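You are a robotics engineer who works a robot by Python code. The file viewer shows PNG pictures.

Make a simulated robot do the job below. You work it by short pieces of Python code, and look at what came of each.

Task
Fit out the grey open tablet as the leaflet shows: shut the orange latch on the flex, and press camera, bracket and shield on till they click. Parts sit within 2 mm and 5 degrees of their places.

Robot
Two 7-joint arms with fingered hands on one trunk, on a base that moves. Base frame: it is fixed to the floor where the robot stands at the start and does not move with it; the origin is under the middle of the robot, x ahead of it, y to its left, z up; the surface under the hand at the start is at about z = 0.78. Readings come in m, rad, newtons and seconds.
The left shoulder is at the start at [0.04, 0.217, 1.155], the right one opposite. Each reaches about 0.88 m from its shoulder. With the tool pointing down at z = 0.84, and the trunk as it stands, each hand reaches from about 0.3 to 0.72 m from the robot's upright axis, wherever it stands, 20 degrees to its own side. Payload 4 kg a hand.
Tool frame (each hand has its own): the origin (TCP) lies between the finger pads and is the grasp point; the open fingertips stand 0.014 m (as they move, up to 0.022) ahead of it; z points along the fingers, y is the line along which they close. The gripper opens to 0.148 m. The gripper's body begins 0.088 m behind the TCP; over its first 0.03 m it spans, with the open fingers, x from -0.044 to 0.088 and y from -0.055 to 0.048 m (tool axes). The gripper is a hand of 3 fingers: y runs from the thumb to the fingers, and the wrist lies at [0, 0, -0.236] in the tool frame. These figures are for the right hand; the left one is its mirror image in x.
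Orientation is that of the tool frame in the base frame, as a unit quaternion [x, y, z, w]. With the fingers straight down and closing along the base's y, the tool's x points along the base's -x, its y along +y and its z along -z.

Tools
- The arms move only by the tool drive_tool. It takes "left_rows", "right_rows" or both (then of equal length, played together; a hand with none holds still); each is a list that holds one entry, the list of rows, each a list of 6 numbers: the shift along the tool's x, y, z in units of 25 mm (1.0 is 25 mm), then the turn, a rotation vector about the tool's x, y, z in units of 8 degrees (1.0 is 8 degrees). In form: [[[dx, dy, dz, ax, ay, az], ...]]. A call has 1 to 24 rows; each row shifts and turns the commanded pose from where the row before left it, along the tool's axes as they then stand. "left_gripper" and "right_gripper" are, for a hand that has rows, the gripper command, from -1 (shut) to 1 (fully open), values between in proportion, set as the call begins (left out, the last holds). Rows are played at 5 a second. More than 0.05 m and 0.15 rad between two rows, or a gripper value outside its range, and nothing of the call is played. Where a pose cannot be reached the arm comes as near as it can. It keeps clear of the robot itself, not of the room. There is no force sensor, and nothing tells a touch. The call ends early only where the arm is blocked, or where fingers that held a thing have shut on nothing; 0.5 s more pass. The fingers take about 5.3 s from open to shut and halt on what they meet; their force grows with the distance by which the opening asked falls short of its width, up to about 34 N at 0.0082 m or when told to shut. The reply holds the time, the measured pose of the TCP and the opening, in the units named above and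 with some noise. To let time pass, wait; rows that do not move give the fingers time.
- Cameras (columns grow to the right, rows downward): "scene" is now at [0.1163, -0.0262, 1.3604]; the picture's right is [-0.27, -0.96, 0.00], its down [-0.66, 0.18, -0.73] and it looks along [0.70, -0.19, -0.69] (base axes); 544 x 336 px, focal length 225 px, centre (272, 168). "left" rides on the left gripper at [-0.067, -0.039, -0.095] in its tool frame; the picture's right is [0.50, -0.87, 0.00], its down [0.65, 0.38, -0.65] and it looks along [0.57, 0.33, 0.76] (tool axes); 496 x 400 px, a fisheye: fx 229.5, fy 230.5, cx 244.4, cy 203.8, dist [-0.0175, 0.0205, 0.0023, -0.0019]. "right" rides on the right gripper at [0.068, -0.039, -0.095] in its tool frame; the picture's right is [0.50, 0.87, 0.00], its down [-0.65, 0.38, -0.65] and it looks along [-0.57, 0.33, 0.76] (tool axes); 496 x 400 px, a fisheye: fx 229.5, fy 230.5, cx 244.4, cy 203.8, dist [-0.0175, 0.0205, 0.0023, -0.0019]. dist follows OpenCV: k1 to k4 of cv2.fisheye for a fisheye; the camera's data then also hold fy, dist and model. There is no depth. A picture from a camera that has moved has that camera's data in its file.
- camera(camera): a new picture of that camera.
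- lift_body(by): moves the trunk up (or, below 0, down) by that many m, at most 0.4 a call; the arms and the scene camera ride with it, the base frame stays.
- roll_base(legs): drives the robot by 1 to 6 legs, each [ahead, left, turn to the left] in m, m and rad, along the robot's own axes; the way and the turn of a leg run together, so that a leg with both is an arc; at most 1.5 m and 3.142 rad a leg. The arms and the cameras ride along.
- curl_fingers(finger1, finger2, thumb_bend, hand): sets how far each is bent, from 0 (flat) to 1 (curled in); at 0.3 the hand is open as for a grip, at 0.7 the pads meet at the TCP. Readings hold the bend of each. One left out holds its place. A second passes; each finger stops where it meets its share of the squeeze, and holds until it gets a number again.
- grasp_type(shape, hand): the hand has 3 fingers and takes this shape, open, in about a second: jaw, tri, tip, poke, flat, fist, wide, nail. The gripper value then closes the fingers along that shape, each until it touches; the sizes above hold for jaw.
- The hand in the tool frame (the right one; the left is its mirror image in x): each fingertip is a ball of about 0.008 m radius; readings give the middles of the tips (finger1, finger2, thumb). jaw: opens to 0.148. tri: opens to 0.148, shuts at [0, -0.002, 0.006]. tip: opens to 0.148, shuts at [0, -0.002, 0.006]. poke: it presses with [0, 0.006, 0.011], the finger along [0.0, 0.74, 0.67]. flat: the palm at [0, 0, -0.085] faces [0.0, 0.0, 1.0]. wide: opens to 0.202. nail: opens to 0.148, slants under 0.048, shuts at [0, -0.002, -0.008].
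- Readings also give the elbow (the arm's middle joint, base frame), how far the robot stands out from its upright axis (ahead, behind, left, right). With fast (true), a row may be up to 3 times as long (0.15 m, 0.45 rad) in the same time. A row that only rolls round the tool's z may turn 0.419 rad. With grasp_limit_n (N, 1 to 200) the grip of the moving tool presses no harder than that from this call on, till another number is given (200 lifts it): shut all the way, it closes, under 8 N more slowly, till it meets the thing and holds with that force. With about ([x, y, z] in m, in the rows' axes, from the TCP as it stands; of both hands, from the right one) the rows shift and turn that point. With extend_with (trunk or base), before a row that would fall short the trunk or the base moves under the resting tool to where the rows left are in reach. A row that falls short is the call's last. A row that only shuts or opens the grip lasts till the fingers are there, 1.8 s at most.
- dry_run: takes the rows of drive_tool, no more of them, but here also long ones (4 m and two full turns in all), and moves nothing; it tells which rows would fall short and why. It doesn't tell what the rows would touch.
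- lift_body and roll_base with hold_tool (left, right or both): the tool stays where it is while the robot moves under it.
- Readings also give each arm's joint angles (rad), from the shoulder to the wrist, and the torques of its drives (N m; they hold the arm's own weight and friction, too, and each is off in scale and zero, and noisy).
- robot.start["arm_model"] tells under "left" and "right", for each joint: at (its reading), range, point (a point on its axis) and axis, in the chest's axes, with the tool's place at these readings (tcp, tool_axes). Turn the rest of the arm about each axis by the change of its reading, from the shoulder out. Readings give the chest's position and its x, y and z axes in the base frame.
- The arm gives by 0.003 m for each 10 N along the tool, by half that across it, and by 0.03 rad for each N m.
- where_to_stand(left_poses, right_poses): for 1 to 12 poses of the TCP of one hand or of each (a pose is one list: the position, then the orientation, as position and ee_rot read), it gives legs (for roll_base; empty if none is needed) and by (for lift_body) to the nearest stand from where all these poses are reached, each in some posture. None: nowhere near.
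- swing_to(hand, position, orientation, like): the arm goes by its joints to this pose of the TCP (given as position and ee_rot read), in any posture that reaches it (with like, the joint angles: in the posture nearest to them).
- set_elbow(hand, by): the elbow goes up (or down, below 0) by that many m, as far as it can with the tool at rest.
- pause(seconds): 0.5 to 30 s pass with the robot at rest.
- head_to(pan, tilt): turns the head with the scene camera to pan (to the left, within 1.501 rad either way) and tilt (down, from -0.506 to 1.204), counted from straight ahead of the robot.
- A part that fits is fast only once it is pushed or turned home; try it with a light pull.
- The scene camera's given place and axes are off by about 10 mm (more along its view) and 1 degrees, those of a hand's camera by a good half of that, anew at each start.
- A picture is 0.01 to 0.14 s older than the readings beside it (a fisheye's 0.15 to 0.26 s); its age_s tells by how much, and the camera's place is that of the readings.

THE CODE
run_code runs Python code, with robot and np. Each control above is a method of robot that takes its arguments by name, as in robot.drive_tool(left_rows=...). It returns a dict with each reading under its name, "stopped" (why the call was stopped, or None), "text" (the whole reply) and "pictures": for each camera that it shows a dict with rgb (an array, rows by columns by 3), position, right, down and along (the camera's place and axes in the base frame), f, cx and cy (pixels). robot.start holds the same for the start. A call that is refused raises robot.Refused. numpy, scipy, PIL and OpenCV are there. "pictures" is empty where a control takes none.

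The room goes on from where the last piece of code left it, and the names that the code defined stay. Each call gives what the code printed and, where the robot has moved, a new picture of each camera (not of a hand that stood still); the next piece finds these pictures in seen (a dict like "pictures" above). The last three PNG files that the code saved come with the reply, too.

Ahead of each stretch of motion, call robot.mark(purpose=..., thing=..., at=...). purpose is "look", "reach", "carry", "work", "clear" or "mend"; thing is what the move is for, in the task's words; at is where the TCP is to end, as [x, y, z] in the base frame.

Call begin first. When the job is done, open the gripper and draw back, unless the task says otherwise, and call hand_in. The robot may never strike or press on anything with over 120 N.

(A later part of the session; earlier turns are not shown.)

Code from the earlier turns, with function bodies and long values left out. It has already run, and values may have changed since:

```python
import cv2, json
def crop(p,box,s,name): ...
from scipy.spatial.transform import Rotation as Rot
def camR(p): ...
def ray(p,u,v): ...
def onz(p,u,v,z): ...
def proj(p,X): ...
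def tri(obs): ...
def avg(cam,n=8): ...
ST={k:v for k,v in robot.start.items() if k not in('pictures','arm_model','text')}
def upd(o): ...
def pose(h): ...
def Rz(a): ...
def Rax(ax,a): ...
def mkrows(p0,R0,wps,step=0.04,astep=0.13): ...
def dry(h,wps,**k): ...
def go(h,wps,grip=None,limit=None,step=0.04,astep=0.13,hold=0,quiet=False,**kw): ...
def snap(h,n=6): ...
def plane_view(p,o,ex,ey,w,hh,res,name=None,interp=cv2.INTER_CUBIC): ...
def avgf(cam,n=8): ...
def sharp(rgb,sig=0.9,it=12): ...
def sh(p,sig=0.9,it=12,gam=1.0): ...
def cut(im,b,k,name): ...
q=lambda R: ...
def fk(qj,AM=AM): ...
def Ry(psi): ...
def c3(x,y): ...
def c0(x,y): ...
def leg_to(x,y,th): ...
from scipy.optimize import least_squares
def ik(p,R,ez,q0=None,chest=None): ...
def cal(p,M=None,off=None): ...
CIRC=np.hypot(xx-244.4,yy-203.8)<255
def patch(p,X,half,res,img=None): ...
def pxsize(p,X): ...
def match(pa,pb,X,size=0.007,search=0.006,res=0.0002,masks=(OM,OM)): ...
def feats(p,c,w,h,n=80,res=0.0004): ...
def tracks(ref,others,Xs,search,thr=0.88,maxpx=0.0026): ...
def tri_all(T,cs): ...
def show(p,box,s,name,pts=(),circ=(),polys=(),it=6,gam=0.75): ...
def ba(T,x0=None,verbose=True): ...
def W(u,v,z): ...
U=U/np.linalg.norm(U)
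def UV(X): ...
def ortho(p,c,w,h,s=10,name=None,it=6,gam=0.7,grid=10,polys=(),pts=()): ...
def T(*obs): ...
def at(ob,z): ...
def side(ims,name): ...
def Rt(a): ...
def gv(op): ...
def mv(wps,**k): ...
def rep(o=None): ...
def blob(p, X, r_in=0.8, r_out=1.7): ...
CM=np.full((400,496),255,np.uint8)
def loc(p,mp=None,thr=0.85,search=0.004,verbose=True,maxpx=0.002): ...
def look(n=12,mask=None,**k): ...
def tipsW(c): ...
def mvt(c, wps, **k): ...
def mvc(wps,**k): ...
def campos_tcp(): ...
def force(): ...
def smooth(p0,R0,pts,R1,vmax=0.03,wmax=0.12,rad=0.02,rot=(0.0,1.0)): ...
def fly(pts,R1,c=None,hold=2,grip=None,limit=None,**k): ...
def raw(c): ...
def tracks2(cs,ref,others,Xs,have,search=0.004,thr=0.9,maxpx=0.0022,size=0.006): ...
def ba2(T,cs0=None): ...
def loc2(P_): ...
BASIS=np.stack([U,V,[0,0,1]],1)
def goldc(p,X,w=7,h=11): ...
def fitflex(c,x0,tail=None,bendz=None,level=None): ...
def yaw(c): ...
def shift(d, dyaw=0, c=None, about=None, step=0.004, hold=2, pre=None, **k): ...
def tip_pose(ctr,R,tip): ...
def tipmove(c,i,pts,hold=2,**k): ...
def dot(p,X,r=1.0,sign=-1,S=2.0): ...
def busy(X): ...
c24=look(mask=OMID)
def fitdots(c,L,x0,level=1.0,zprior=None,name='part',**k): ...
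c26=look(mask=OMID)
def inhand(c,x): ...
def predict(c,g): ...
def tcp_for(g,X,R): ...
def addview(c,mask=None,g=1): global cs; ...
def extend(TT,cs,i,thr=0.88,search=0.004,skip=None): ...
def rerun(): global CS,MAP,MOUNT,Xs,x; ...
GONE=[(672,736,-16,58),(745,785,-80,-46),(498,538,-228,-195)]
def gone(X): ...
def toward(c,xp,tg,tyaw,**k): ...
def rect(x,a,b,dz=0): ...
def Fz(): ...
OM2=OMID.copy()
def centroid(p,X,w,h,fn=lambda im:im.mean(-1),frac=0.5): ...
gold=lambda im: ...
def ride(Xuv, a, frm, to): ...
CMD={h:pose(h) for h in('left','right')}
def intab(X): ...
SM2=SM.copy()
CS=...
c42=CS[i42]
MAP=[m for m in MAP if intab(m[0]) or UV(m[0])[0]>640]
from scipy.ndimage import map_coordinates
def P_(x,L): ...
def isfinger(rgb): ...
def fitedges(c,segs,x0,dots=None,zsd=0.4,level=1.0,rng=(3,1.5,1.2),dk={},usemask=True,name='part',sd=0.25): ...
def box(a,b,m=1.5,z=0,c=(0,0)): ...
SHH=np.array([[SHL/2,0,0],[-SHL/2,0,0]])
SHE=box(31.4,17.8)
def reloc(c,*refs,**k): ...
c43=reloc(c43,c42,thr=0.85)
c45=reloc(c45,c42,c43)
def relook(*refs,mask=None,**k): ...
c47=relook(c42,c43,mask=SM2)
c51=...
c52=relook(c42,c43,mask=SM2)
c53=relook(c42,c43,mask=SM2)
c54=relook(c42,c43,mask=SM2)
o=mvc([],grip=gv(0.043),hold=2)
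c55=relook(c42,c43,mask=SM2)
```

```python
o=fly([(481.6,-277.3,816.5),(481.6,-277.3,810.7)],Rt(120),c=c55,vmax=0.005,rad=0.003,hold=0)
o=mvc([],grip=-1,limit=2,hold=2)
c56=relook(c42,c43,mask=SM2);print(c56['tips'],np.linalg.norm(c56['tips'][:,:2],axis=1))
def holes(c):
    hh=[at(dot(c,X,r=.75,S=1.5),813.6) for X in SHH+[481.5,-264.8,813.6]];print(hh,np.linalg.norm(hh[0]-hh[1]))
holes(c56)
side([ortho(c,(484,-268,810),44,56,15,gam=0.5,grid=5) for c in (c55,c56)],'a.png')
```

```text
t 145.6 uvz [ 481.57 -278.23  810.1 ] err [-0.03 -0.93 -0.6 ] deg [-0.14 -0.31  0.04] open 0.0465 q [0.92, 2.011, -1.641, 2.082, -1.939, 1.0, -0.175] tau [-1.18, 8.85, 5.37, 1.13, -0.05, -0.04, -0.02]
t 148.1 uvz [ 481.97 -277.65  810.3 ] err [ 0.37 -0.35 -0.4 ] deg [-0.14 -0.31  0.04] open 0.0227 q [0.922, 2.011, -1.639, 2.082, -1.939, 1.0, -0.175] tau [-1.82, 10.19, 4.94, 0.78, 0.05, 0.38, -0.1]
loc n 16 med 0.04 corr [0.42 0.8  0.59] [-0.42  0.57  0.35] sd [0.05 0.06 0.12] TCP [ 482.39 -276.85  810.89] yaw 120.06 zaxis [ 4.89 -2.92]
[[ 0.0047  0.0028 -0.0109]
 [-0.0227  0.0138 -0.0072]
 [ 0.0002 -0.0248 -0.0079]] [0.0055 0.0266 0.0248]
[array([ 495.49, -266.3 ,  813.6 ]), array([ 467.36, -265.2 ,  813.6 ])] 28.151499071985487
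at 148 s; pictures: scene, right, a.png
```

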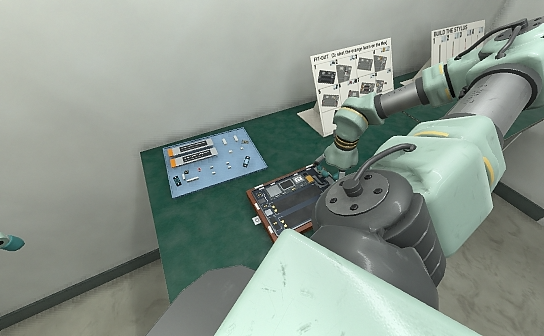

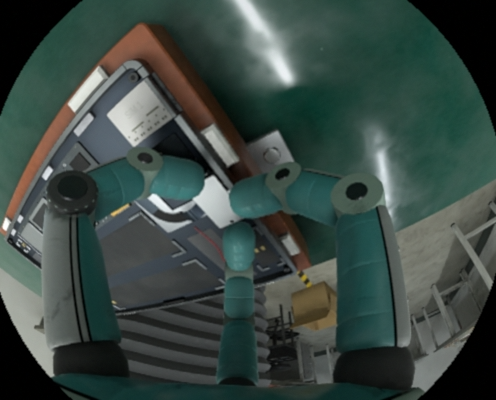

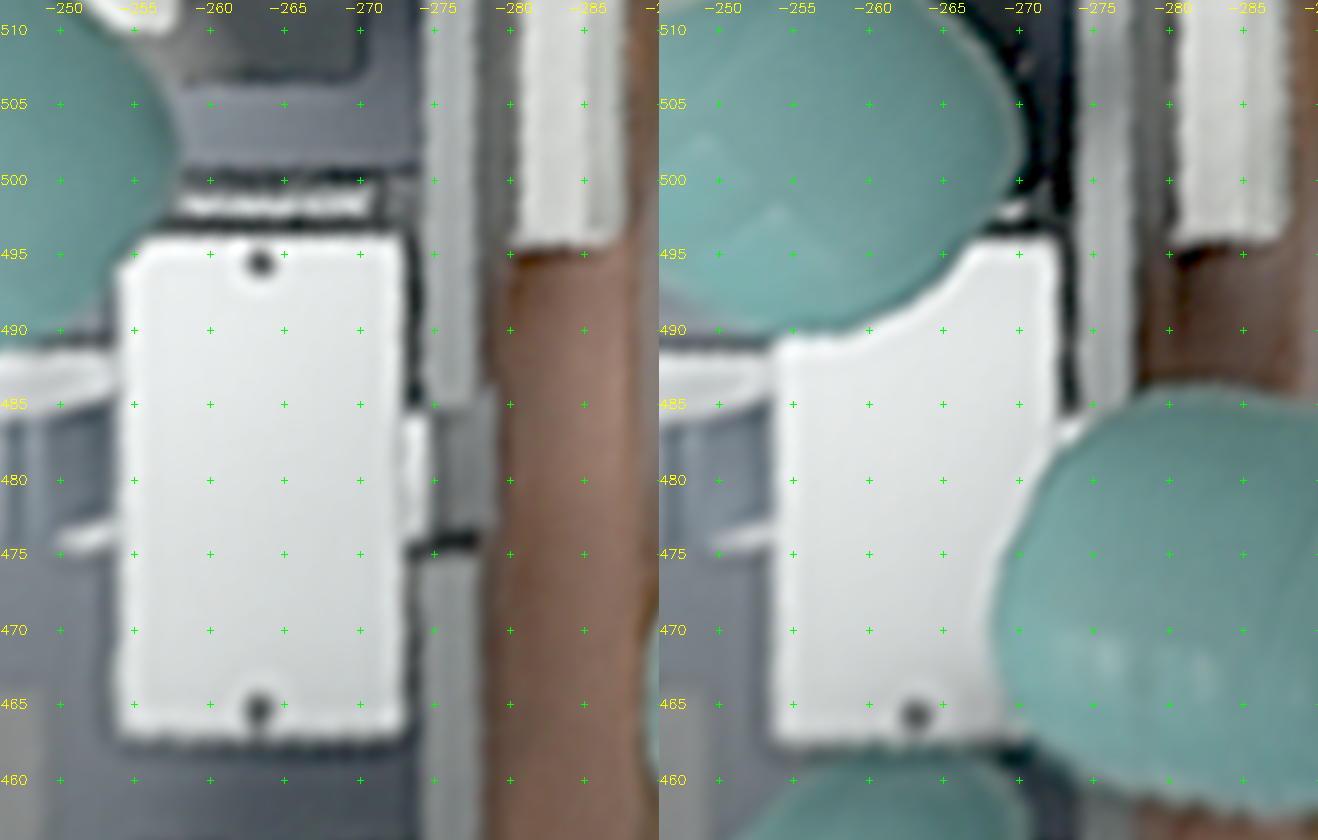

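```python
o=shift((0,0,2.0),c=c56,step=0.0007)
c57=relook(c56,c55,mask=SM2);print(c57['tips'])
holes(c57)
side([ortho(c,(484,-268,810),44,56,15,gam=0.5,grid=5) for c in (c56,c57)],'a.png')
def flow(ca,cb,pts,h=9):
    for n,(x,y) in pts.items():
        A=cv2.resize(ca['rgb'][y-h:y+h+1,x-h:x+h+1],None,fx=10,fy=10,interpolation=cv2.INTER_CUBIC);B=cv2.resize(cb['rgb'][y-h-4:y+h+5,x-h-4:x+h+5],None,fx=10,fy=10,interpolation=cv2.INTER_CUBIC)
        c=cv2.matchTemplate(B,A,cv2.TM_CCOEFF_NORMED);j,i=np.unravel_index(c.argmax(),c.shape);print(n,(i-40)/10,(j-40)/10,round(float(c.max()),2))
flow(c56,c57,dict(bolt=(272,150),stop=(222,160),sim=(150,125),shield=(216,180),pads=(258,251),corner=(297,272)),h=6)
```

```text
t 149.1 uvz [ 481.25 -278.19  811.9 ] err [-1.14 -1.34 -0.99] deg [-0.08  0.02 -0.02] open 0.0221 q [0.92, 2.014, -1.635, 2.084, -1.937, 1.004, -0.176] tau [-1.88, 11.2, 6.14, 0.56, -0.11, 0.32, -0.1]
loc n 18 med 0.05 corr [ 0.97  0.82 -0.06] [ 0.22 -0.7  -0.4 ] sd [0.05 0.06 0.12] TCP [ 482.23 -277.37  811.84] yaw 120.01 zaxis [ 5.32 -4.1 ]
[[ 0.0035  0.0032 -0.0096]
 [-0.0227  0.0138 -0.0072]
 [ 0.     -0.0253 -0.0073]]
[array([ 494.34, -265.55,  813.6 ]), array([ 467.21, -265.1 ,  813.6 ])] 27.13373177430631
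bolt -1.8 -0.1 0.93
stop -1.8 -1.2 0.99
sim -0.3 -0.4 0.99
shield -0.7 -0.6 1.0
pads -0.7 -0.8 0.99
corner -0.3 -0.5 0.96
at 149 s; pictures: scene, a.png
```

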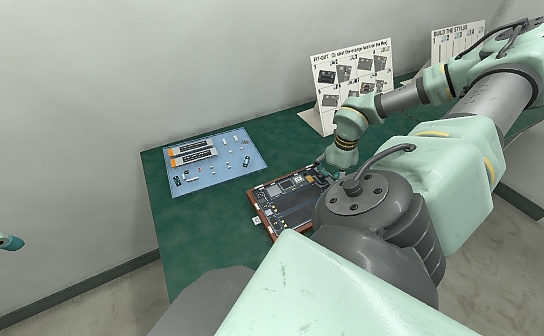

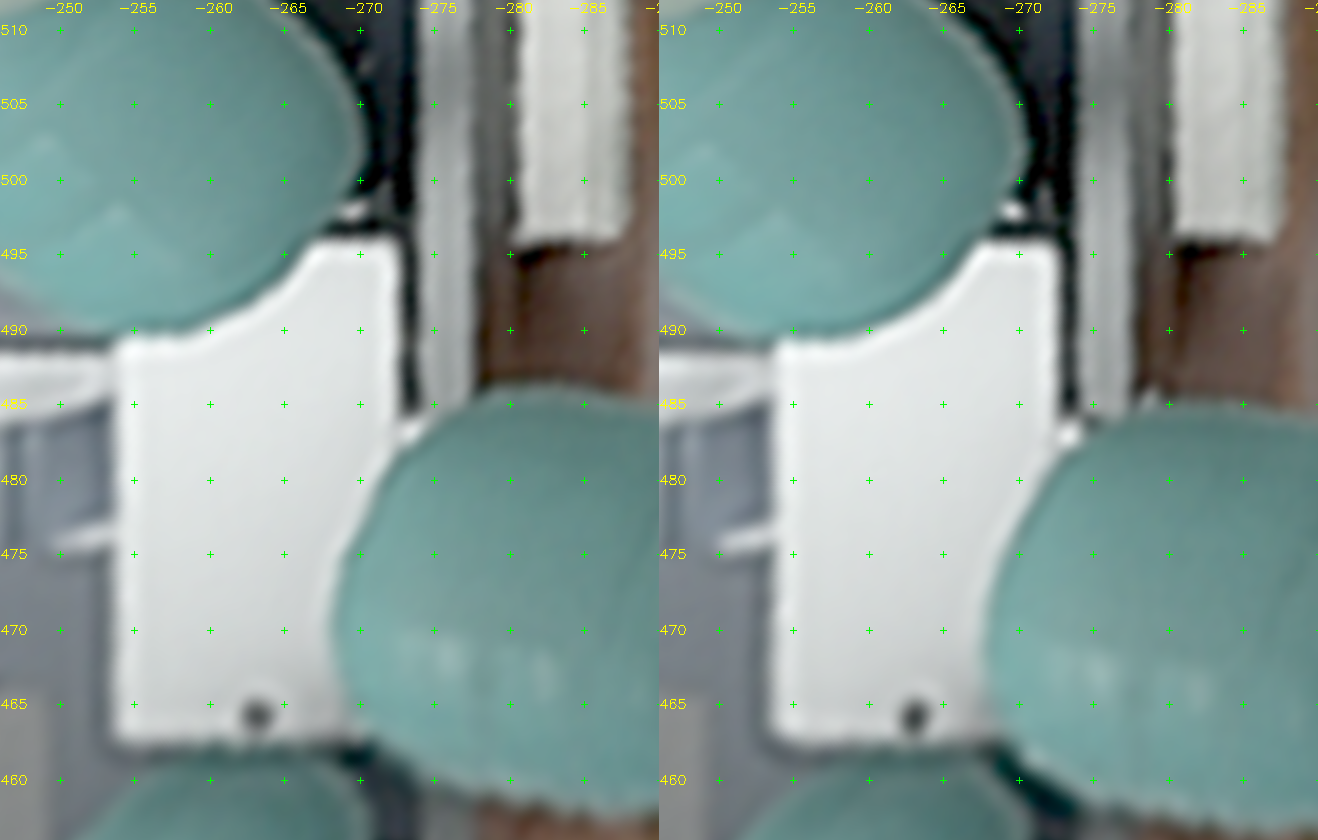

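```python
robot.mark(purpose='clear',thing='shield',at=W(490,-270,830).tolist())
o=mvc([],grip=gv(0.044),limit=200,hold=1)
o=fly([(482.3,-277,826),(492,-268,832)],Rt(108),vmax=0.012,rad=0.008,rot=(0.3,1))
c58=relook(c42,c55,mask=OM2);holes(c58)
GONE.append((461,502,-278,-250));MAP=[m for m in MAP if not gone(m[0])]
side([ortho(c,(706,-68,792),70,70,7,grid=10) for c in (CS[13],c24,CS[7])],'a.png')
side([show(CS[2],(240,262,290,300),12,None,gam=0.6),show(CS[1],(155,272,205,310),12,None,gam=0.6)],'b.png')
side([ortho(c,(745,160,790),110,100,7,grid=10) for c in (CS[3],CS[4])],'c.png')
```

```text
t 150.5 uvz [ 482.54 -279.07  813.  ] err [ 0.15 -2.22  0.11] deg [ 0.02 -0.03 -0.02] open 0.0426 q [0.92, 2.016, -1.634, 2.082, -1.934, 1.007, -0.182] tau [-1.14, 9.28, 5.64, 1.1, 0.04, 0.03, -0.06]
t 151.8 uvz [ 491.78 -270.31  831.7 ] err [-0.22 -2.31 -0.3 ] deg [-0.16 -0.04  0.36] open 0.0426 q [0.951, 2.021, -1.564, 2.096, -1.93, 1.121, -0.014] tau [-0.6, 8.88, 6.43, 0.81, 0.01, 0.12, -0.04]
loc n 15 med 0.07 corr [-1.09  0.4  -0.15] [-0.27 -1.07 11.34] sd [0.07 0.07 0.14] TCP [ 490.69 -269.91  831.55] yaw 109.01 zaxis [ 1.81 -2.99]
[array([ 495.99, -265.1 ,  813.6 ]), array([ 467.31, -265.05,  813.6 ])] 28.680043584346247
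at 152 s; pictures: scene, right, a.png, b.png, c.png
```

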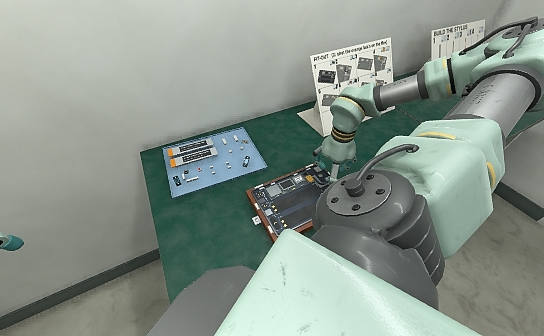

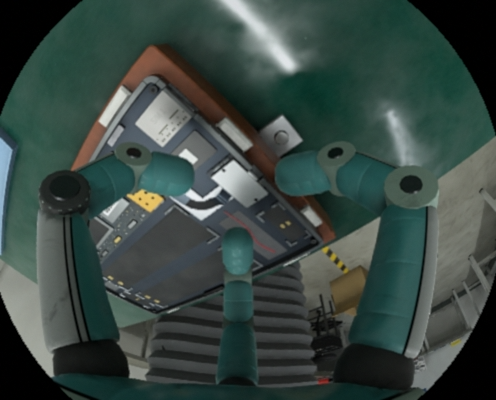

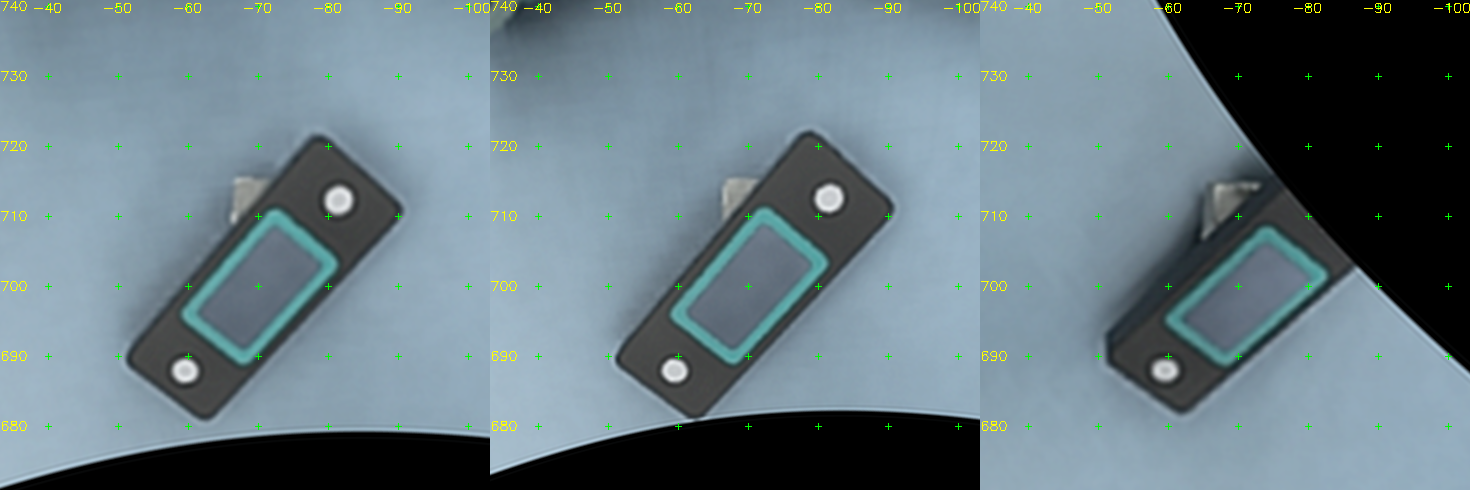

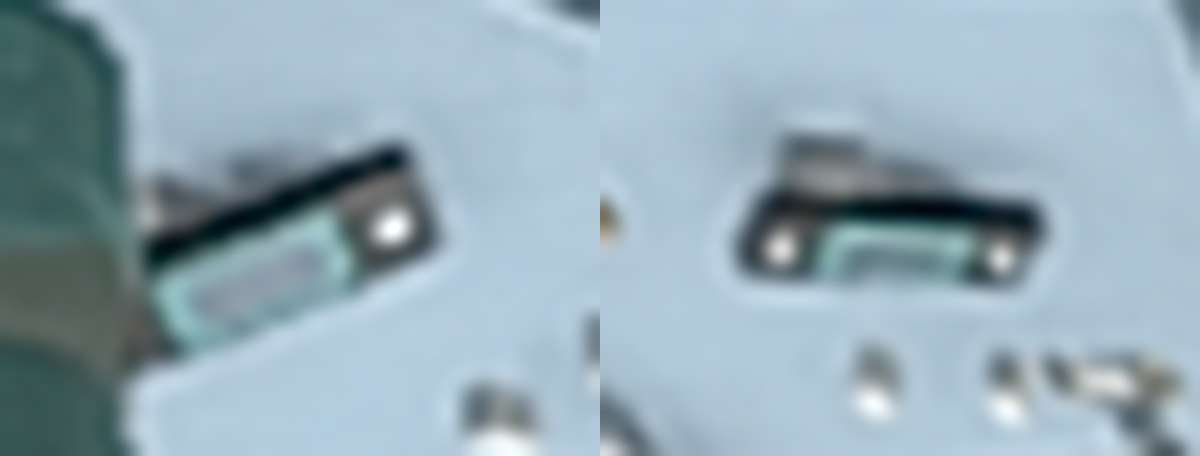

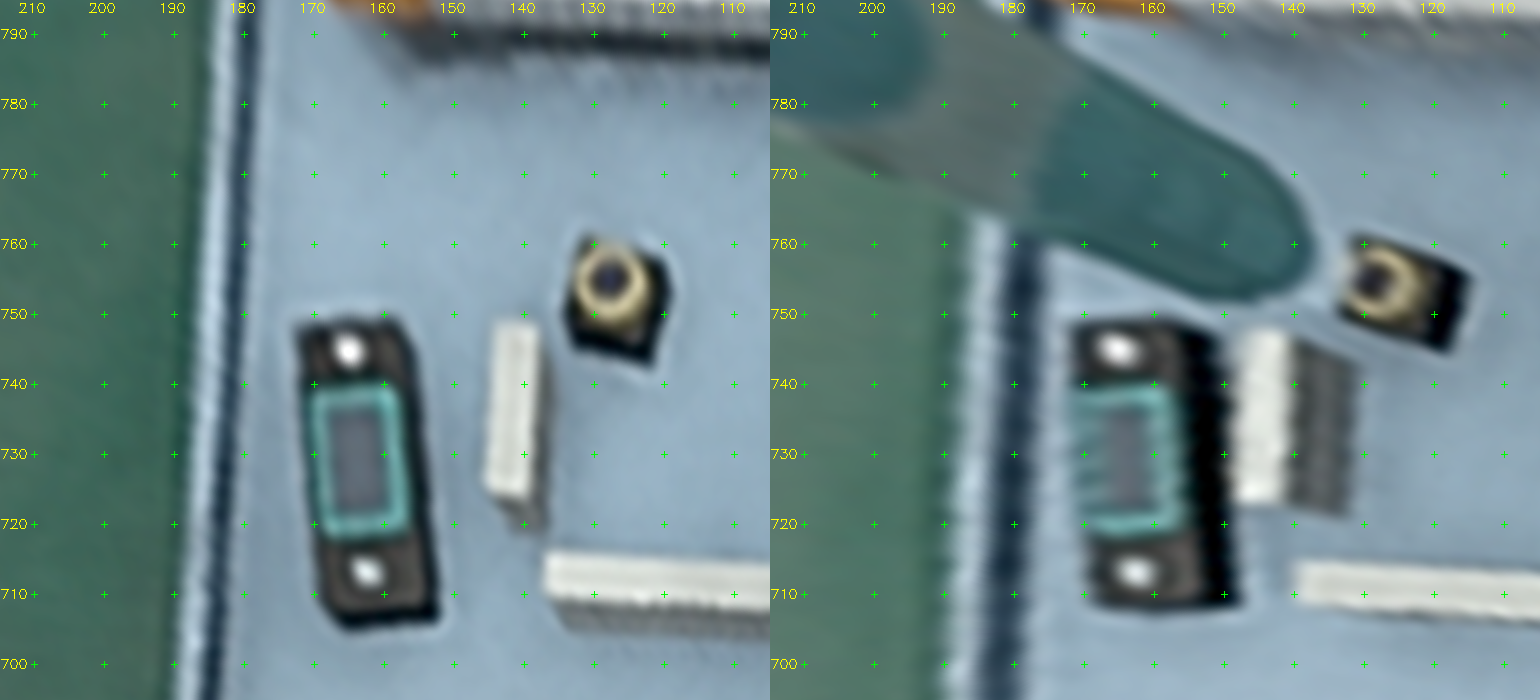

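```python
c24=reloc(c24,CS[13]);c26=reloc(c26,CS[13])
v13=ortho(CS[13],(706,-68,792),70,70,7);v7=ortho(CS[7],(706,-68,792),70,70,7);v24=ortho(c24,(706,-68,792),70,70,7)
pts=[]
for a_,b_ in (((185,370),(1165,370)),((274,208),(1266,225)),((339,264),(1329,275)),((245,367),(1225,367)),((180,314),(1164,320)),((205,421),(1182,414))):
    r_=T(v13[1](*a_),v7[1](b_[0]-980,b_[1]));print(r_);pts.append(r_[0])
print(T(v13[1](339,200),(CS[1],155+(779-600)/12-.46,272+248/12-.46)),T(v13[1](185,370),(CS[1],155+(1001-600)/12-.46,272+258/12-.46),(CS[2],240+393/12-.46,262+227/12-.46)))
Pn=np.array(pts[1:5]);n=np.linalg.svd(Pn-Pn.mean(0))[2][2];print(Pn.mean(0),n*np.sign(n[2]),np.linalg.norm(Pn-np.roll(Pn,1,0),axis=1))
for X in [(744.8,165,790),(713.2,162.4,790)]: print(T(*[dot(CS[k],X,r=1.7,sign=1) for k in (3,4)]))
SPD=np.array([[16,0,0],[-16,0,0]],float);SPE=box(42,14.5,2)
for c in (CS[13],c24,c26): xr=fitedges(c,SPE,[699.7,-70.2,796,10,-10,-41],dots=SPD,dk=dict(r=1.7,sign=1),zsd=2,level=8,usemask=False)
show(c26,(175,0,300,110),10,'a.png',polys=[[W(*X) for X in P_(xr,[[21,7.25,0],[21,-7.25,0],[-21,-7.25,0],[-21,7.25,0]])]]);
side([ortho(CS[k],(430,-263,809.2),40,70,12,gam=0.55,grid=5) for k in (10,12,11)],'b.png')
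```

```text
loc n 14 med 0.07 corr [ 1.27  0.28 -0.03] [ 0.89 -0.11 -0.04] sd [0.04 0.04 0.08] TCP [767.21 -63.16 785.37] yaw -23.53 zaxis [-1.88  1.11]
loc n 22 med 0.09 corr [ 0.72  0.01 -0.82] [ 1.05 -0.8  -0.18] sd [0.05 0.04 0.08] TCP [765.72 -63.8  797.48] yaw -23.54 zaxis [-1.19  1.27]
(array([688.07, -59.5 , 792.  ]), array([0., 0.]))
(array([709.98, -71.72, 800.49]), array([0.1, 0.1]))
(array([702.86, -80.68, 798.23]), array([0.4, 0.4]))
(array([688.5 , -68.07, 792.  ]), array([0., 0.]))
(array([696.06, -58.98, 795.13]), array([0., 0.]))
(array([680.35, -62.35, 788.49]), array([0.2, 0.2]))
(array([710.87, -80.09, 800.94]), array([0.1, 0. ])) (array([688.  , -59.72, 792.08]), array([0.5, 0.3, 0.5]))
[699.35   -69.8625 796.4625] [-0.3653  0.0183  0.9307] [19.6164 11.6655 20.1006 12.2302]
(array([745.  , 165.18, 789.99]), array([0.1, 0.1]))
(array([713.22, 162.49, 790.11]), array([0., 0.]))
part [699.13 -69.55 798.44 -13.21 -16.   -41.5 ] sd [0.05 0.07 0.46 1.83 2.38 0.55] n 47 med px 0.19
part [699.08 -69.47 798.79 -12.16 -17.99 -41.19] sd [0.05 0.04 0.28 1.45 1.87 0.45] n 54 med px 0.27
part [699.02 -69.57 798.94 -12.34 -17.47 -41.26] sd [0.06 0.06 0.42 1.49 2.02 0.46] n 48 med px 0.17
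at 152 s; pictures: a.png, b.png
```

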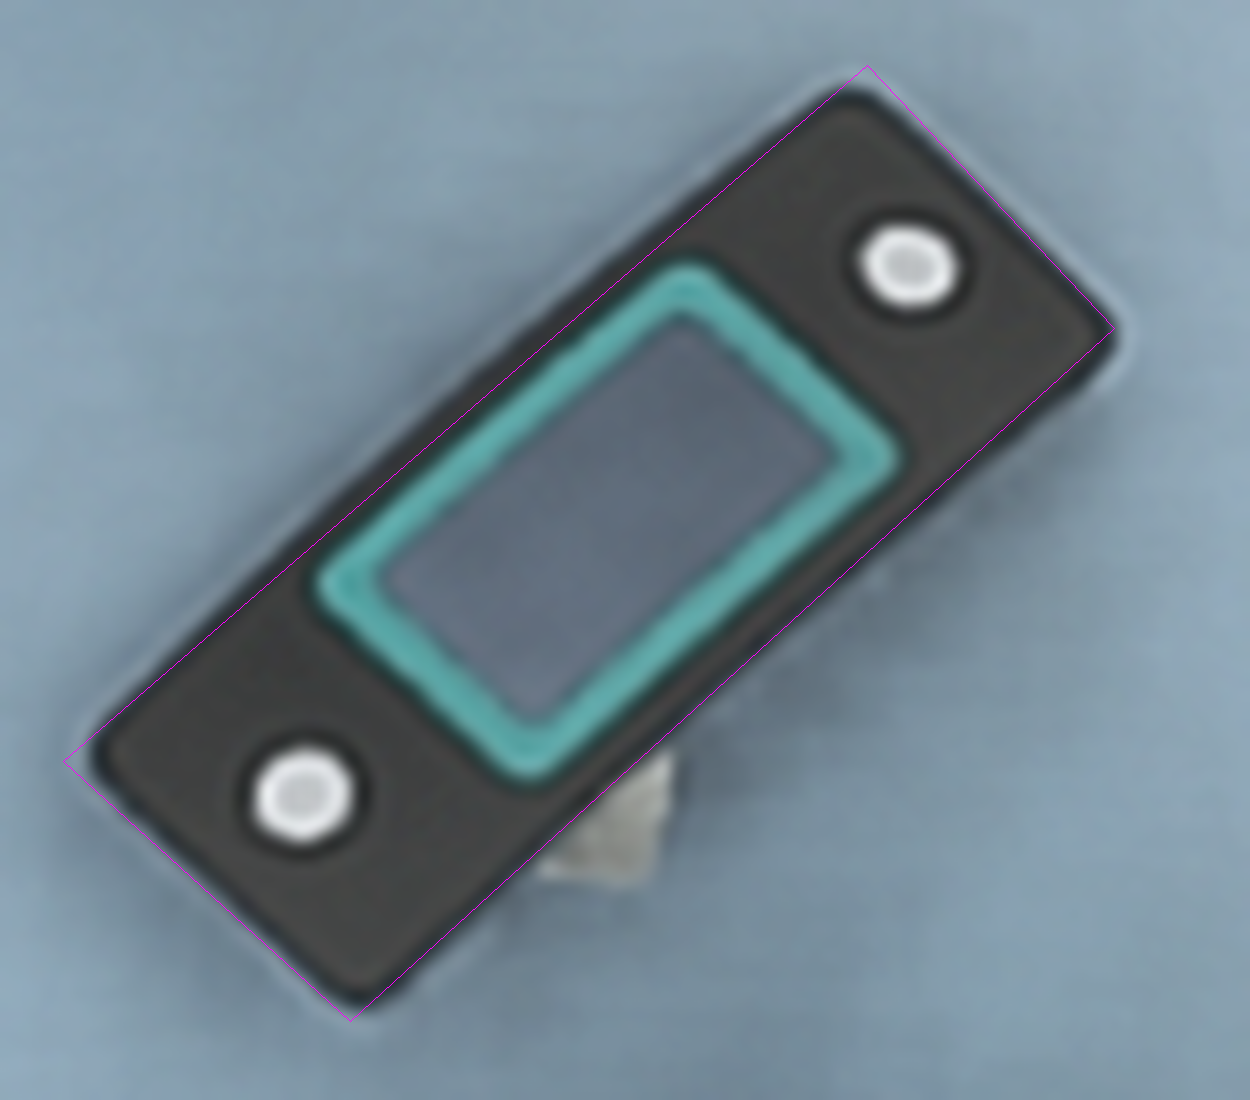

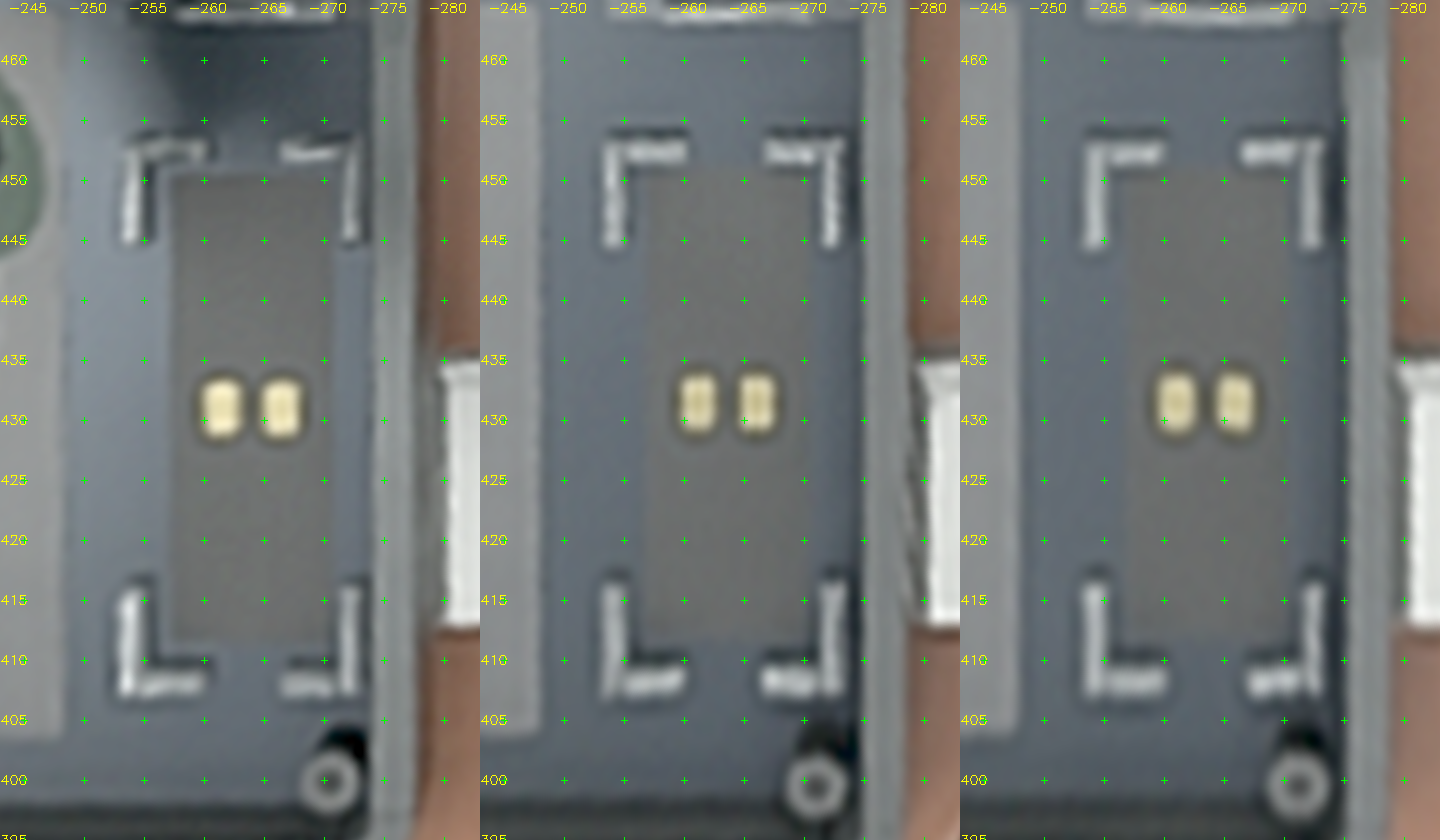

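```python
def edgeobs(c,x,L,D,rg,chan=None,usemask=False):
    im=c['rgb'].astype(np.float32);im=im if chan is None else chan(im)[...,None]
    pr=lambda x,L:proj(c,P_(x,L)@BASIS.T*1e-3)
    p=pr(x,L);t=pr(x,L+D*.2)-p;n=np.stack([t[:,1],-t[:,0]],1);n/=np.linalg.norm(n,axis=1,keepdims=True)
    s_=np.arange(-rg-.5,rg+.501,0.1);Q=p[:,None]+n[:,None]*s_[None,:,None]
    prof=np.stack([map_coordinates(im[...,k],[Q[...,1],Q[...,0]],order=3,mode='nearest') for k in range(im.shape[2])],-1)
    gm=np.linalg.norm(prof[:,10:]-prof[:,:-10],axis=-1);j=gm.argmax(1);E=p+n*s_[5:-5][j][:,None]
    ok=(gm.max(1)>8)&(j>0)&(j<gm.shape[1]-1)&(np.hypot(E[:,0]-244.4,E[:,1]-203.8)<254)&(E[:,1]>2)
    if usemask: ok&=~isfinger(c['rgb'])[np.clip(E[:,1].round().astype(int),0,399),np.clip(E[:,0].round().astype(int),0,495)]
    return ok,E,n
def multifit(cs_,mk,size,x0,dots=None,dk={},chan=None,rng=(2.5,1.5,1.2),zsd=5,level=10,ssd=1.0,usemask=False,dotviews=None,name='part'):
    x0=np.array(x0,float);size=np.array(size,float);y=np.r_[x0,size]
    ns=[max(2,int(np.linalg.norm(np.array(b)-a)/1.0)) for a,b in mk(*size)]
    def LD(sz):
        L=[];D=[]
        for (a,b),n in zip(mk(*sz),ns):
            a=np.array(a,float);b=np.array(b,float);L+=[a+(b-a)*t for t in np.linspace(0,1,n)];D+=[(b-a)/np.linalg.norm(b-a)]*n
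        return np.array(L),np.array(D)
    for rg in rng:
        L,D=LD(y[6:]);obs=[edgeobs(c,y[:6],L,D,rg,chan,usemask) for c in cs_];dob=[]
        if dots is not None:
            for k,c in enumerate(cs_):
                for j,X in enumerate(P_(y[:6],dots)):
                    uv=proj(c,W(*X))
                    if uv[1]>7 and (dotviews is None or (k,j) in dotviews): dob.append((c,j,np.array(dot(c,X,**dk)[1:])))
        def f(y):
            L,D=LD(y[6:]);Xw=P_(y[:6],L)@BASIS.T*1e-3
            r=np.concatenate([np.sum((proj(c,Xw[ok])-E[ok])*n[ok],1)/0.25 for c,(ok,E,n) in zip(cs_,obs)]+[(proj(c,W(*P_(y[:6],dots[j])[0]))-uv)/0.1 for c,j,uv in dob])
            return np.r_[np.sign(r)*np.sqrt(2*np.log1p(r**2/2))*1.41,(y[2]-x0[2])/zsd,(y[3:5]-x0[3:5])/level,(y[6:]-size)/ssd,(y[:2]-x0[:2])/5]
        r=least_squares(f,y);y=r.x
    print(name,np.round(y,2),'sd',np.round(np.sqrt(np.diag(np.linalg.inv(r.jac.T@r.jac))),2)[:6],'n',[int(o_[0].sum()) for o_ in obs],'med',np.round(np.median(np.abs(r.fun))*.18,2));return y[:6],y[6:]
teal=lambda im:im[...,1]
frame=lambda a,b:box(a,b,2)
xr,FS=multifit([CS[13],c24,c26,CS[7]],frame,[20,12],[699.4,-69.8,796.5,-1,-21.4,-40],dots=SPD,dk=dict(r=1.7,sign=1),chan=teal,rng=(1.5,1.2,1.0))
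def Rpart(x): return BASIS@Rot.from_rotvec(np.r_[x[3:5],0],degrees=True).as_matrix()@Rz(x[5])@BASIS.T
def gpose(x,local,a): return tuple(P_(x,local)[0]),Rpart(x)@Rt(a)
pg,Rg=gpose(xr,[-1.0,-15.5,-2.5],240);ph,_=gpose(xr,[-1.0,-15.5,14],240);print(pg,ph,UV(Rg@[0,-.03,0]),UV(Rg@[-.026,.015,0]))
print(ik(W(*pg),Rg,1.15,np.array([1.2,1.1,-1.4,1.6,-2.2,1.6,-1.4])))
dry('right',[(W(600,-170,840),Rt(150)),(W(*ph),Rg),(W(*pg),Rg)]);
```

```text
part [699.44 -69.74 796.84  -2.52 -19.75 -40.34  20.21  12.08] sd [0.01 0.01 0.04 0.33 0.27 0.07] n [48, 48, 48, 48] med 0.08
(np.float64(690.0379315955745), np.float64(-81.08998380749627), np.float64(791.3276225875348)) (np.float64(684.463989608293), np.float64(-80.38014022660059), np.float64(806.8414001034425)) [-9.29 28.15 -4.63] [-18.46 -23.    -5.58]
(array([ 1.6885,  1.3429, -2.1927,  1.9198, -2.4472,  1.1864, -0.9195]), np.float64(1.93421667571414e-15), array([ 0.4154, -0.3606,  1.15  ]))
15 every row is in reach
right fingertips at the last pose, as now bent (base frame): [[0.685, -0.217, 0.81], [0.637, -0.226, 0.794], [0.655, -0.178, 0.795]]
at 152 s; pictures: scene
```

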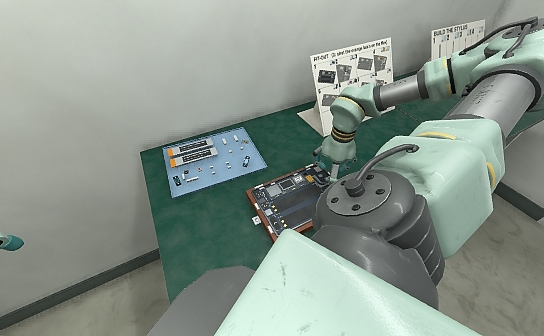

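```python
def endpinch(x,a,dx,dz,roll,rc=14.3):
    # thumb and finger1 on the part's two ends (local x); finger2 is spare and raised by `roll`
    sgn=1 if a==60 else -1
    R=Rpart(x)@Rax(U,sgn*roll)@Rt(a)
    return tuple(UV(W(*P_(x,[dx,0,dz])[0])-R@np.array([0.866,-0.5,0])*rc*1e-3)),R
ph,Rg=endpinch(xr,240,-1,13.5,8);pg,_=endpinch(xr,240,-1,-2.6,8);print(ph,pg)
robot.mark(purpose='reach',thing='speaker',at=W(*pg).tolist())
o=fly([(600,-165,842),(ph[0]-6,ph[1],ph[2]+20),ph],Rg,c=c58,vmax=0.03,wmax=0.14,rot=(0,0.92),grip=gv(0.053))
OM3=np.full((400,496),255,np.uint8)
for poly in ([(30,165),(110,135),(150,135),(198,155),(198,202),(130,200),(92,232),(112,390),(36,390)],[(216,220),(260,220),(262,390),(213,390)],[(275,155),(320,135),(360,133),(442,162),(442,390),(338,390),(370,228),(275,202)],[(0,372),(496,372),(496,400),(0,400)]):
    cv2.fillPoly(OM3,[np.array(poly,np.int32)],0)
OM3[~CIRC]=0
c59=look(mask=OM3);print(c59['tips'])
x2,_=multifit([c59],frame,FS,xr,dots=SPD,dk=dict(r=1.7,sign=1),chan=teal,ssd=0.05,usemask=False)
show(c59,(140,100,340,270),6,'a.png',circ=[(t,0.008) for t in tipsW(c59)],polys=[[W(*X) for X in P_(xr,[[21,8,0],[21,-8,0],[-21,-8,0],[-21,8,0]])]]);
```

```text
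(np.float64(684.78), np.float64(-79.29), np.float64(808.49)) (np.float64(690.22), np.float64(-79.98), np.float64(793.35))
t 156.1 uvz [687.83 -80.88 810.9 ] err [ 3.05 -1.59  2.41] deg [ 0.04  0.12 -1.  ] open 0.0513 q [0.897, 1.304, -1.138, 1.88, -2.625, 1.724, -1.286] tau [9.51, 9.14, 7.03, 2.23, -0.11, -0.14, 0.0]
loc n 6 med 0.16 corr [ 0.74  0.09 -0.43] [0.42 0.86 3.9 ] sd [0.26 0.4  0.42] TCP [688.57 -80.79 810.47] yaw -161.07 zaxis [ 244.04 -151.5 ]
[[ 0.0301  0.0167 -0.0051]
 [-0.0293  0.0178 -0.0071]
 [-0.0008 -0.0339 -0.005 ]]
part [698.78 -69.77 797.15  -1.77 -18.95 -40.08  20.28  12.08] sd [0.04 0.12 0.22 0.51 0.6  0.43] n [48] med 0.1
at 156 s; pictures: scene, right, a.png
```

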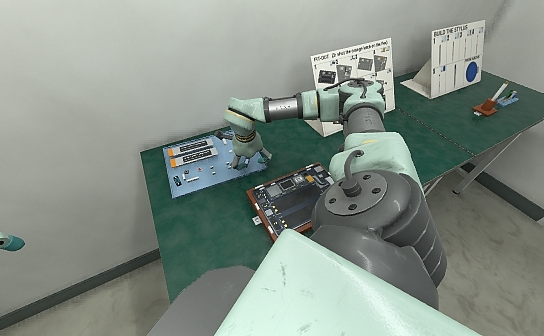

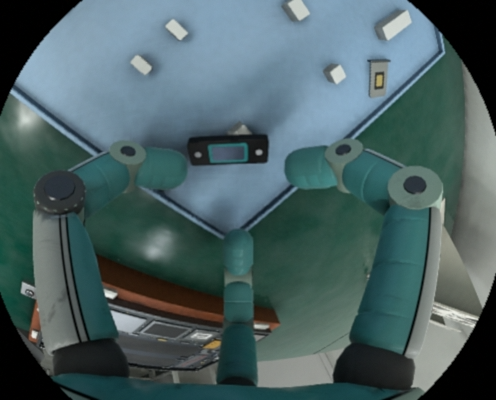

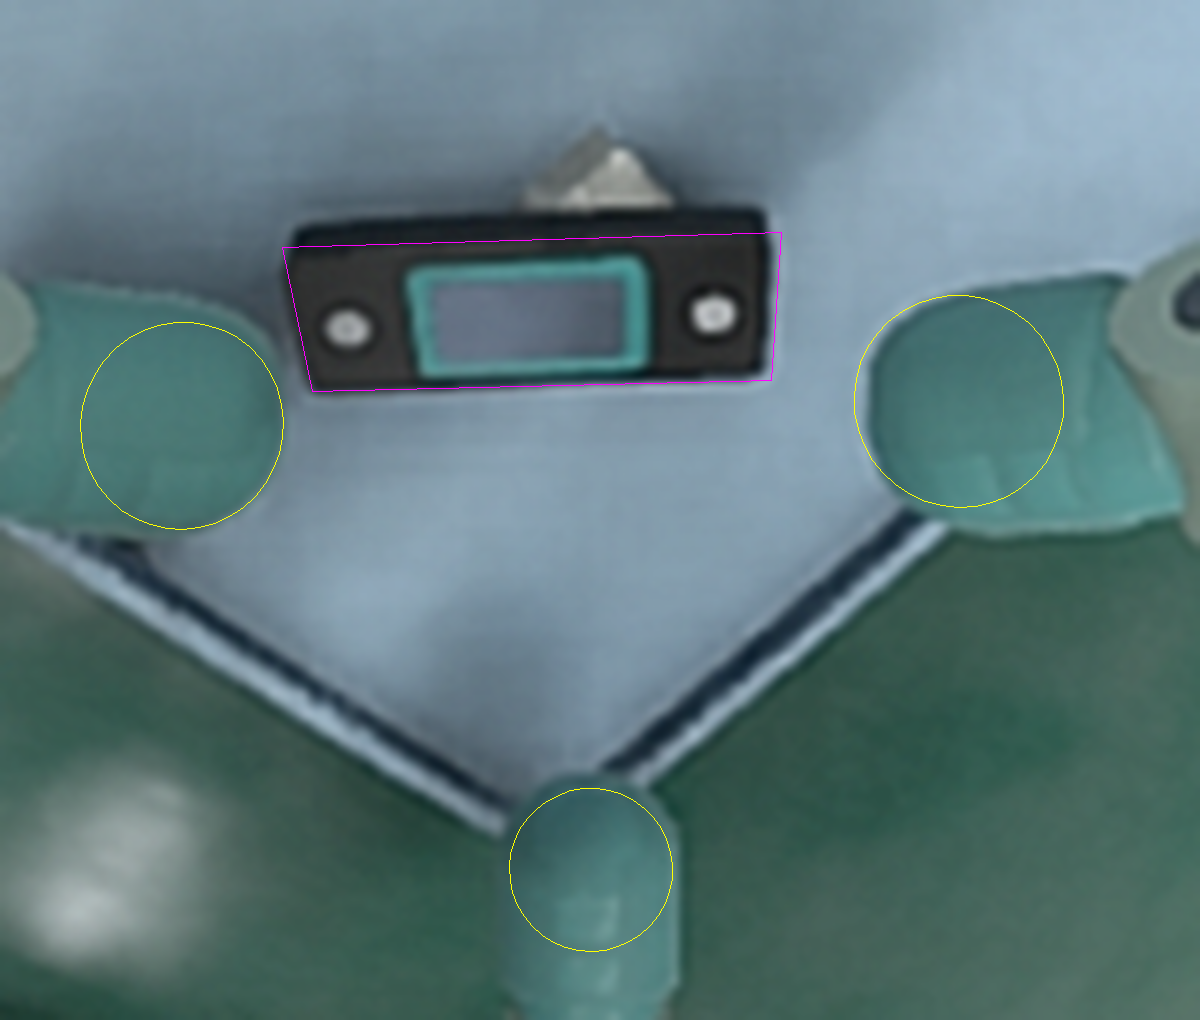

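```python
x2[3:]=(x2[3:]+xr[3:])/2
p1,Rg=endpinch(x2,240,-0.8,7,8);pg,_=endpinch(x2,240,-0.8,-2.9,8)
o=fly([p1,pg],Rg,c=c59,vmax=0.006,rad=0.004)
c60=relook(c59,mask=OM3);print(c60['tips'])
x2,_=multifit([c60],frame,FS,x2,dots=SPD,dk=dict(r=1.7,sign=1),chan=teal,ssd=0.05)
def local(x,X): return np.round(BASIS.T@Rpart(x).T@(X-W(*x[:3]))*1e3,2)
print([local(x2,t) for t in tipsW(c60)],endpinch(x2,240,-0.8,-2.9,8)[0])
show(c60,(140,100,340,270),6,'a.png',circ=[(t,0.008) for t in tipsW(c60)]);
```

```text
t 157.6 uvz [687.9  -81.27 793.2 ] err [-1.91 -1.12 -0.24] deg [ 0.13 -0.44 -0.18] open 0.0516 q [0.859, 1.297, -1.138, 1.859, -2.616, 1.656, -1.271] tau [8.19, 8.09, 7.14, 1.51, -0.2, -0.2, -0.11]
loc n 6 med 0.05 corr [1.27 0.66 0.83] [ 0.43 -0.6   3.44] sd [0.22 0.36 0.35] TCP [689.17 -80.62 794.03] yaw -160.16 zaxis [ 250.5  -140.54]
[[ 0.0301  0.0167 -0.0051]
 [-0.0293  0.0178 -0.0071]
 [-0.0001 -0.0339 -0.0061]]
part [698.68 -69.93 796.57  -1.25 -18.58 -40.69  20.21  12.08] sd [0.03 0.08 0.13 0.44 0.46 0.37] n [48] med 0.1
[array([28.74,  4.01,  3.78]), array([  0.28, -47.51,  12.07]), array([-30.18,   2.73,   3.43])] (np.float64(689.61), np.float64(-80.19), np.float64(792.79))
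at 158 s; pictures: scene, right, a.png
```

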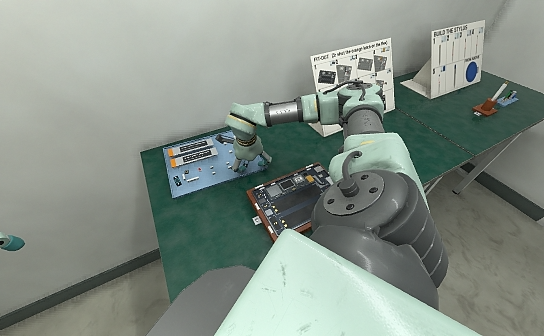

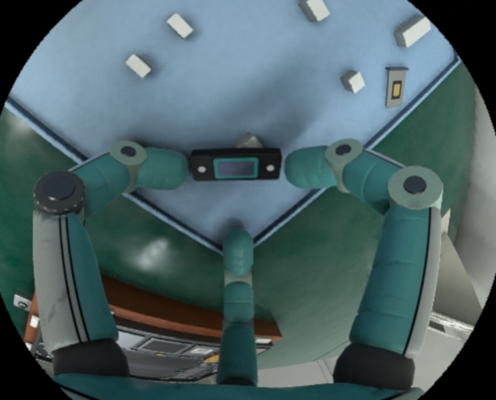

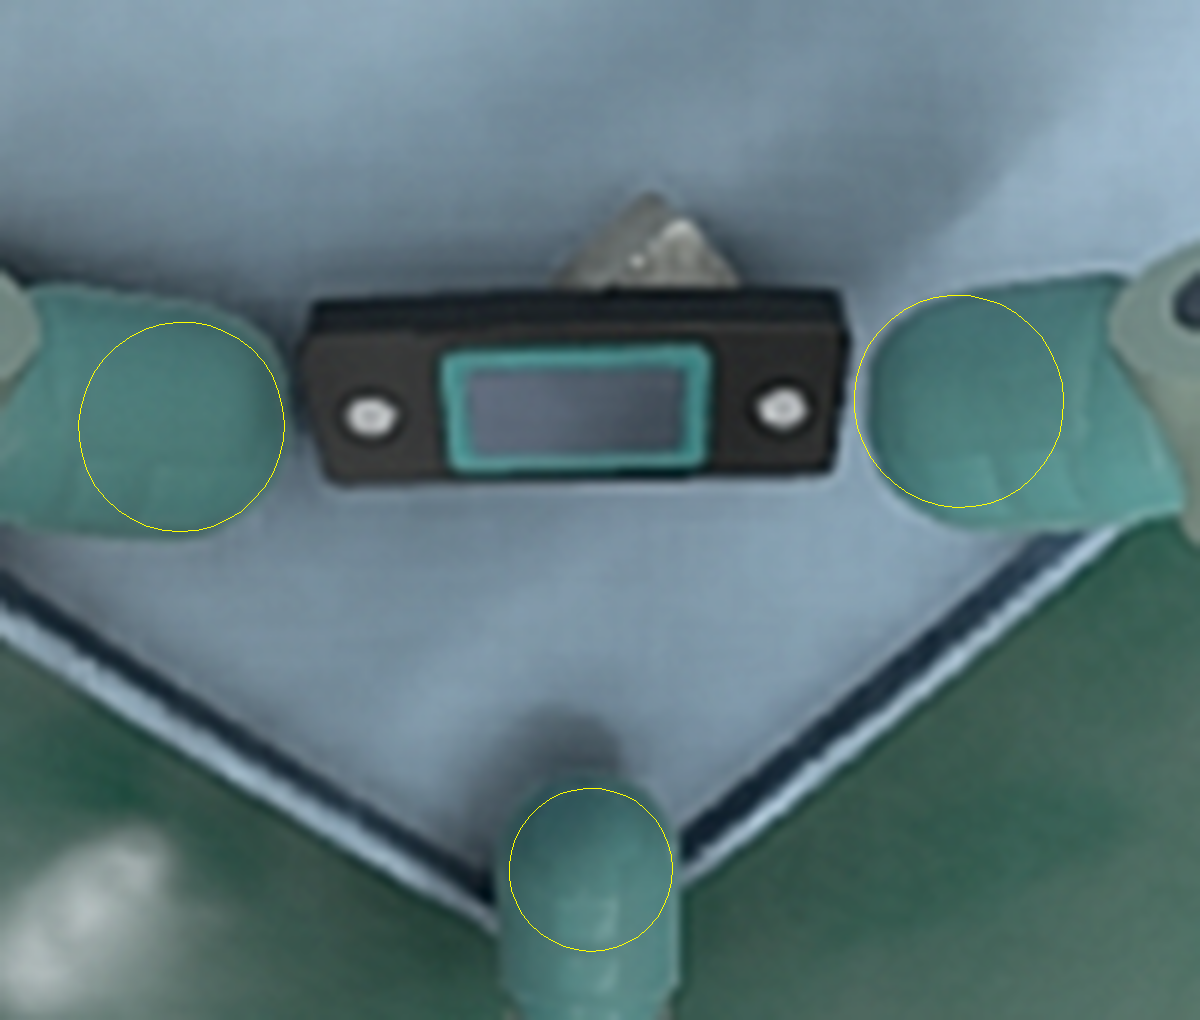

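```python
d=UV(Rpart(x2)@W(-0.4,-0.6,-0.7))
o=shift(d,c=c60,hold=0)
o=mvc([],grip=-1,limit=6,hold=2)
c61=relook(c59,mask=OM3&CM);print(c61['tips'])
x3,_=multifit([c61],frame,FS,x2,dots=SPD,dk=dict(r=1.7,sign=1),chan=teal,ssd=0.05,usemask=False)
print([local(x3,t) for t in tipsW(c61)])
show(c61,(140,100,340,270),6,'a.png',circ=[(t,0.008) for t in tipsW(c61)]);
```

```text
t 158.0 uvz [688.03 -81.45 792.8 ] err [-0.7  -0.62 -0.35] deg [-0.05  0.14 -0.21] open 0.0519 q [0.859, 1.297, -1.138, 1.859, -2.616, 1.656, -1.271] tau [7.85, 8.0, 6.95, 1.65, -0.28, -0.21, 0.03]
t 160.6 uvz [689.71 -80.63 792.  ] err [ 0.98  0.2  -1.15] deg [-0.05  0.14 -0.21] open 0.0361 q [0.857, 1.293, -1.14, 1.857, -2.62, 1.655, -1.269] tau [9.22, 9.13, 7.54, 2.23, -0.15, 0.02, -0.08]
loc n 6 med 0.08 corr [-0.07  0.51 -0.12] [0.59 0.07 2.51] sd [0.22 0.37 0.35] TCP [689.64 -80.12 791.88] yaw -160.23 zaxis [ 247.85 -141.15]
[[ 0.0271  0.017  -0.009 ]
 [-0.0016  0.0018 -0.012 ]
 [ 0.0004 -0.031  -0.008 ]]
part [697.48 -70.5  796.63  -4.08 -17.6  -41.98  20.23  12.08] sd [0.03 0.08 0.12 0.45 0.46 0.37] n [48] med 0.07
[array([27.43,  3.38,  4.94]), array([  0.29, -14.16,   9.34]), array([-27.49,   2.92,   3.61])]
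at 161 s; pictures: scene, right, a.png
```

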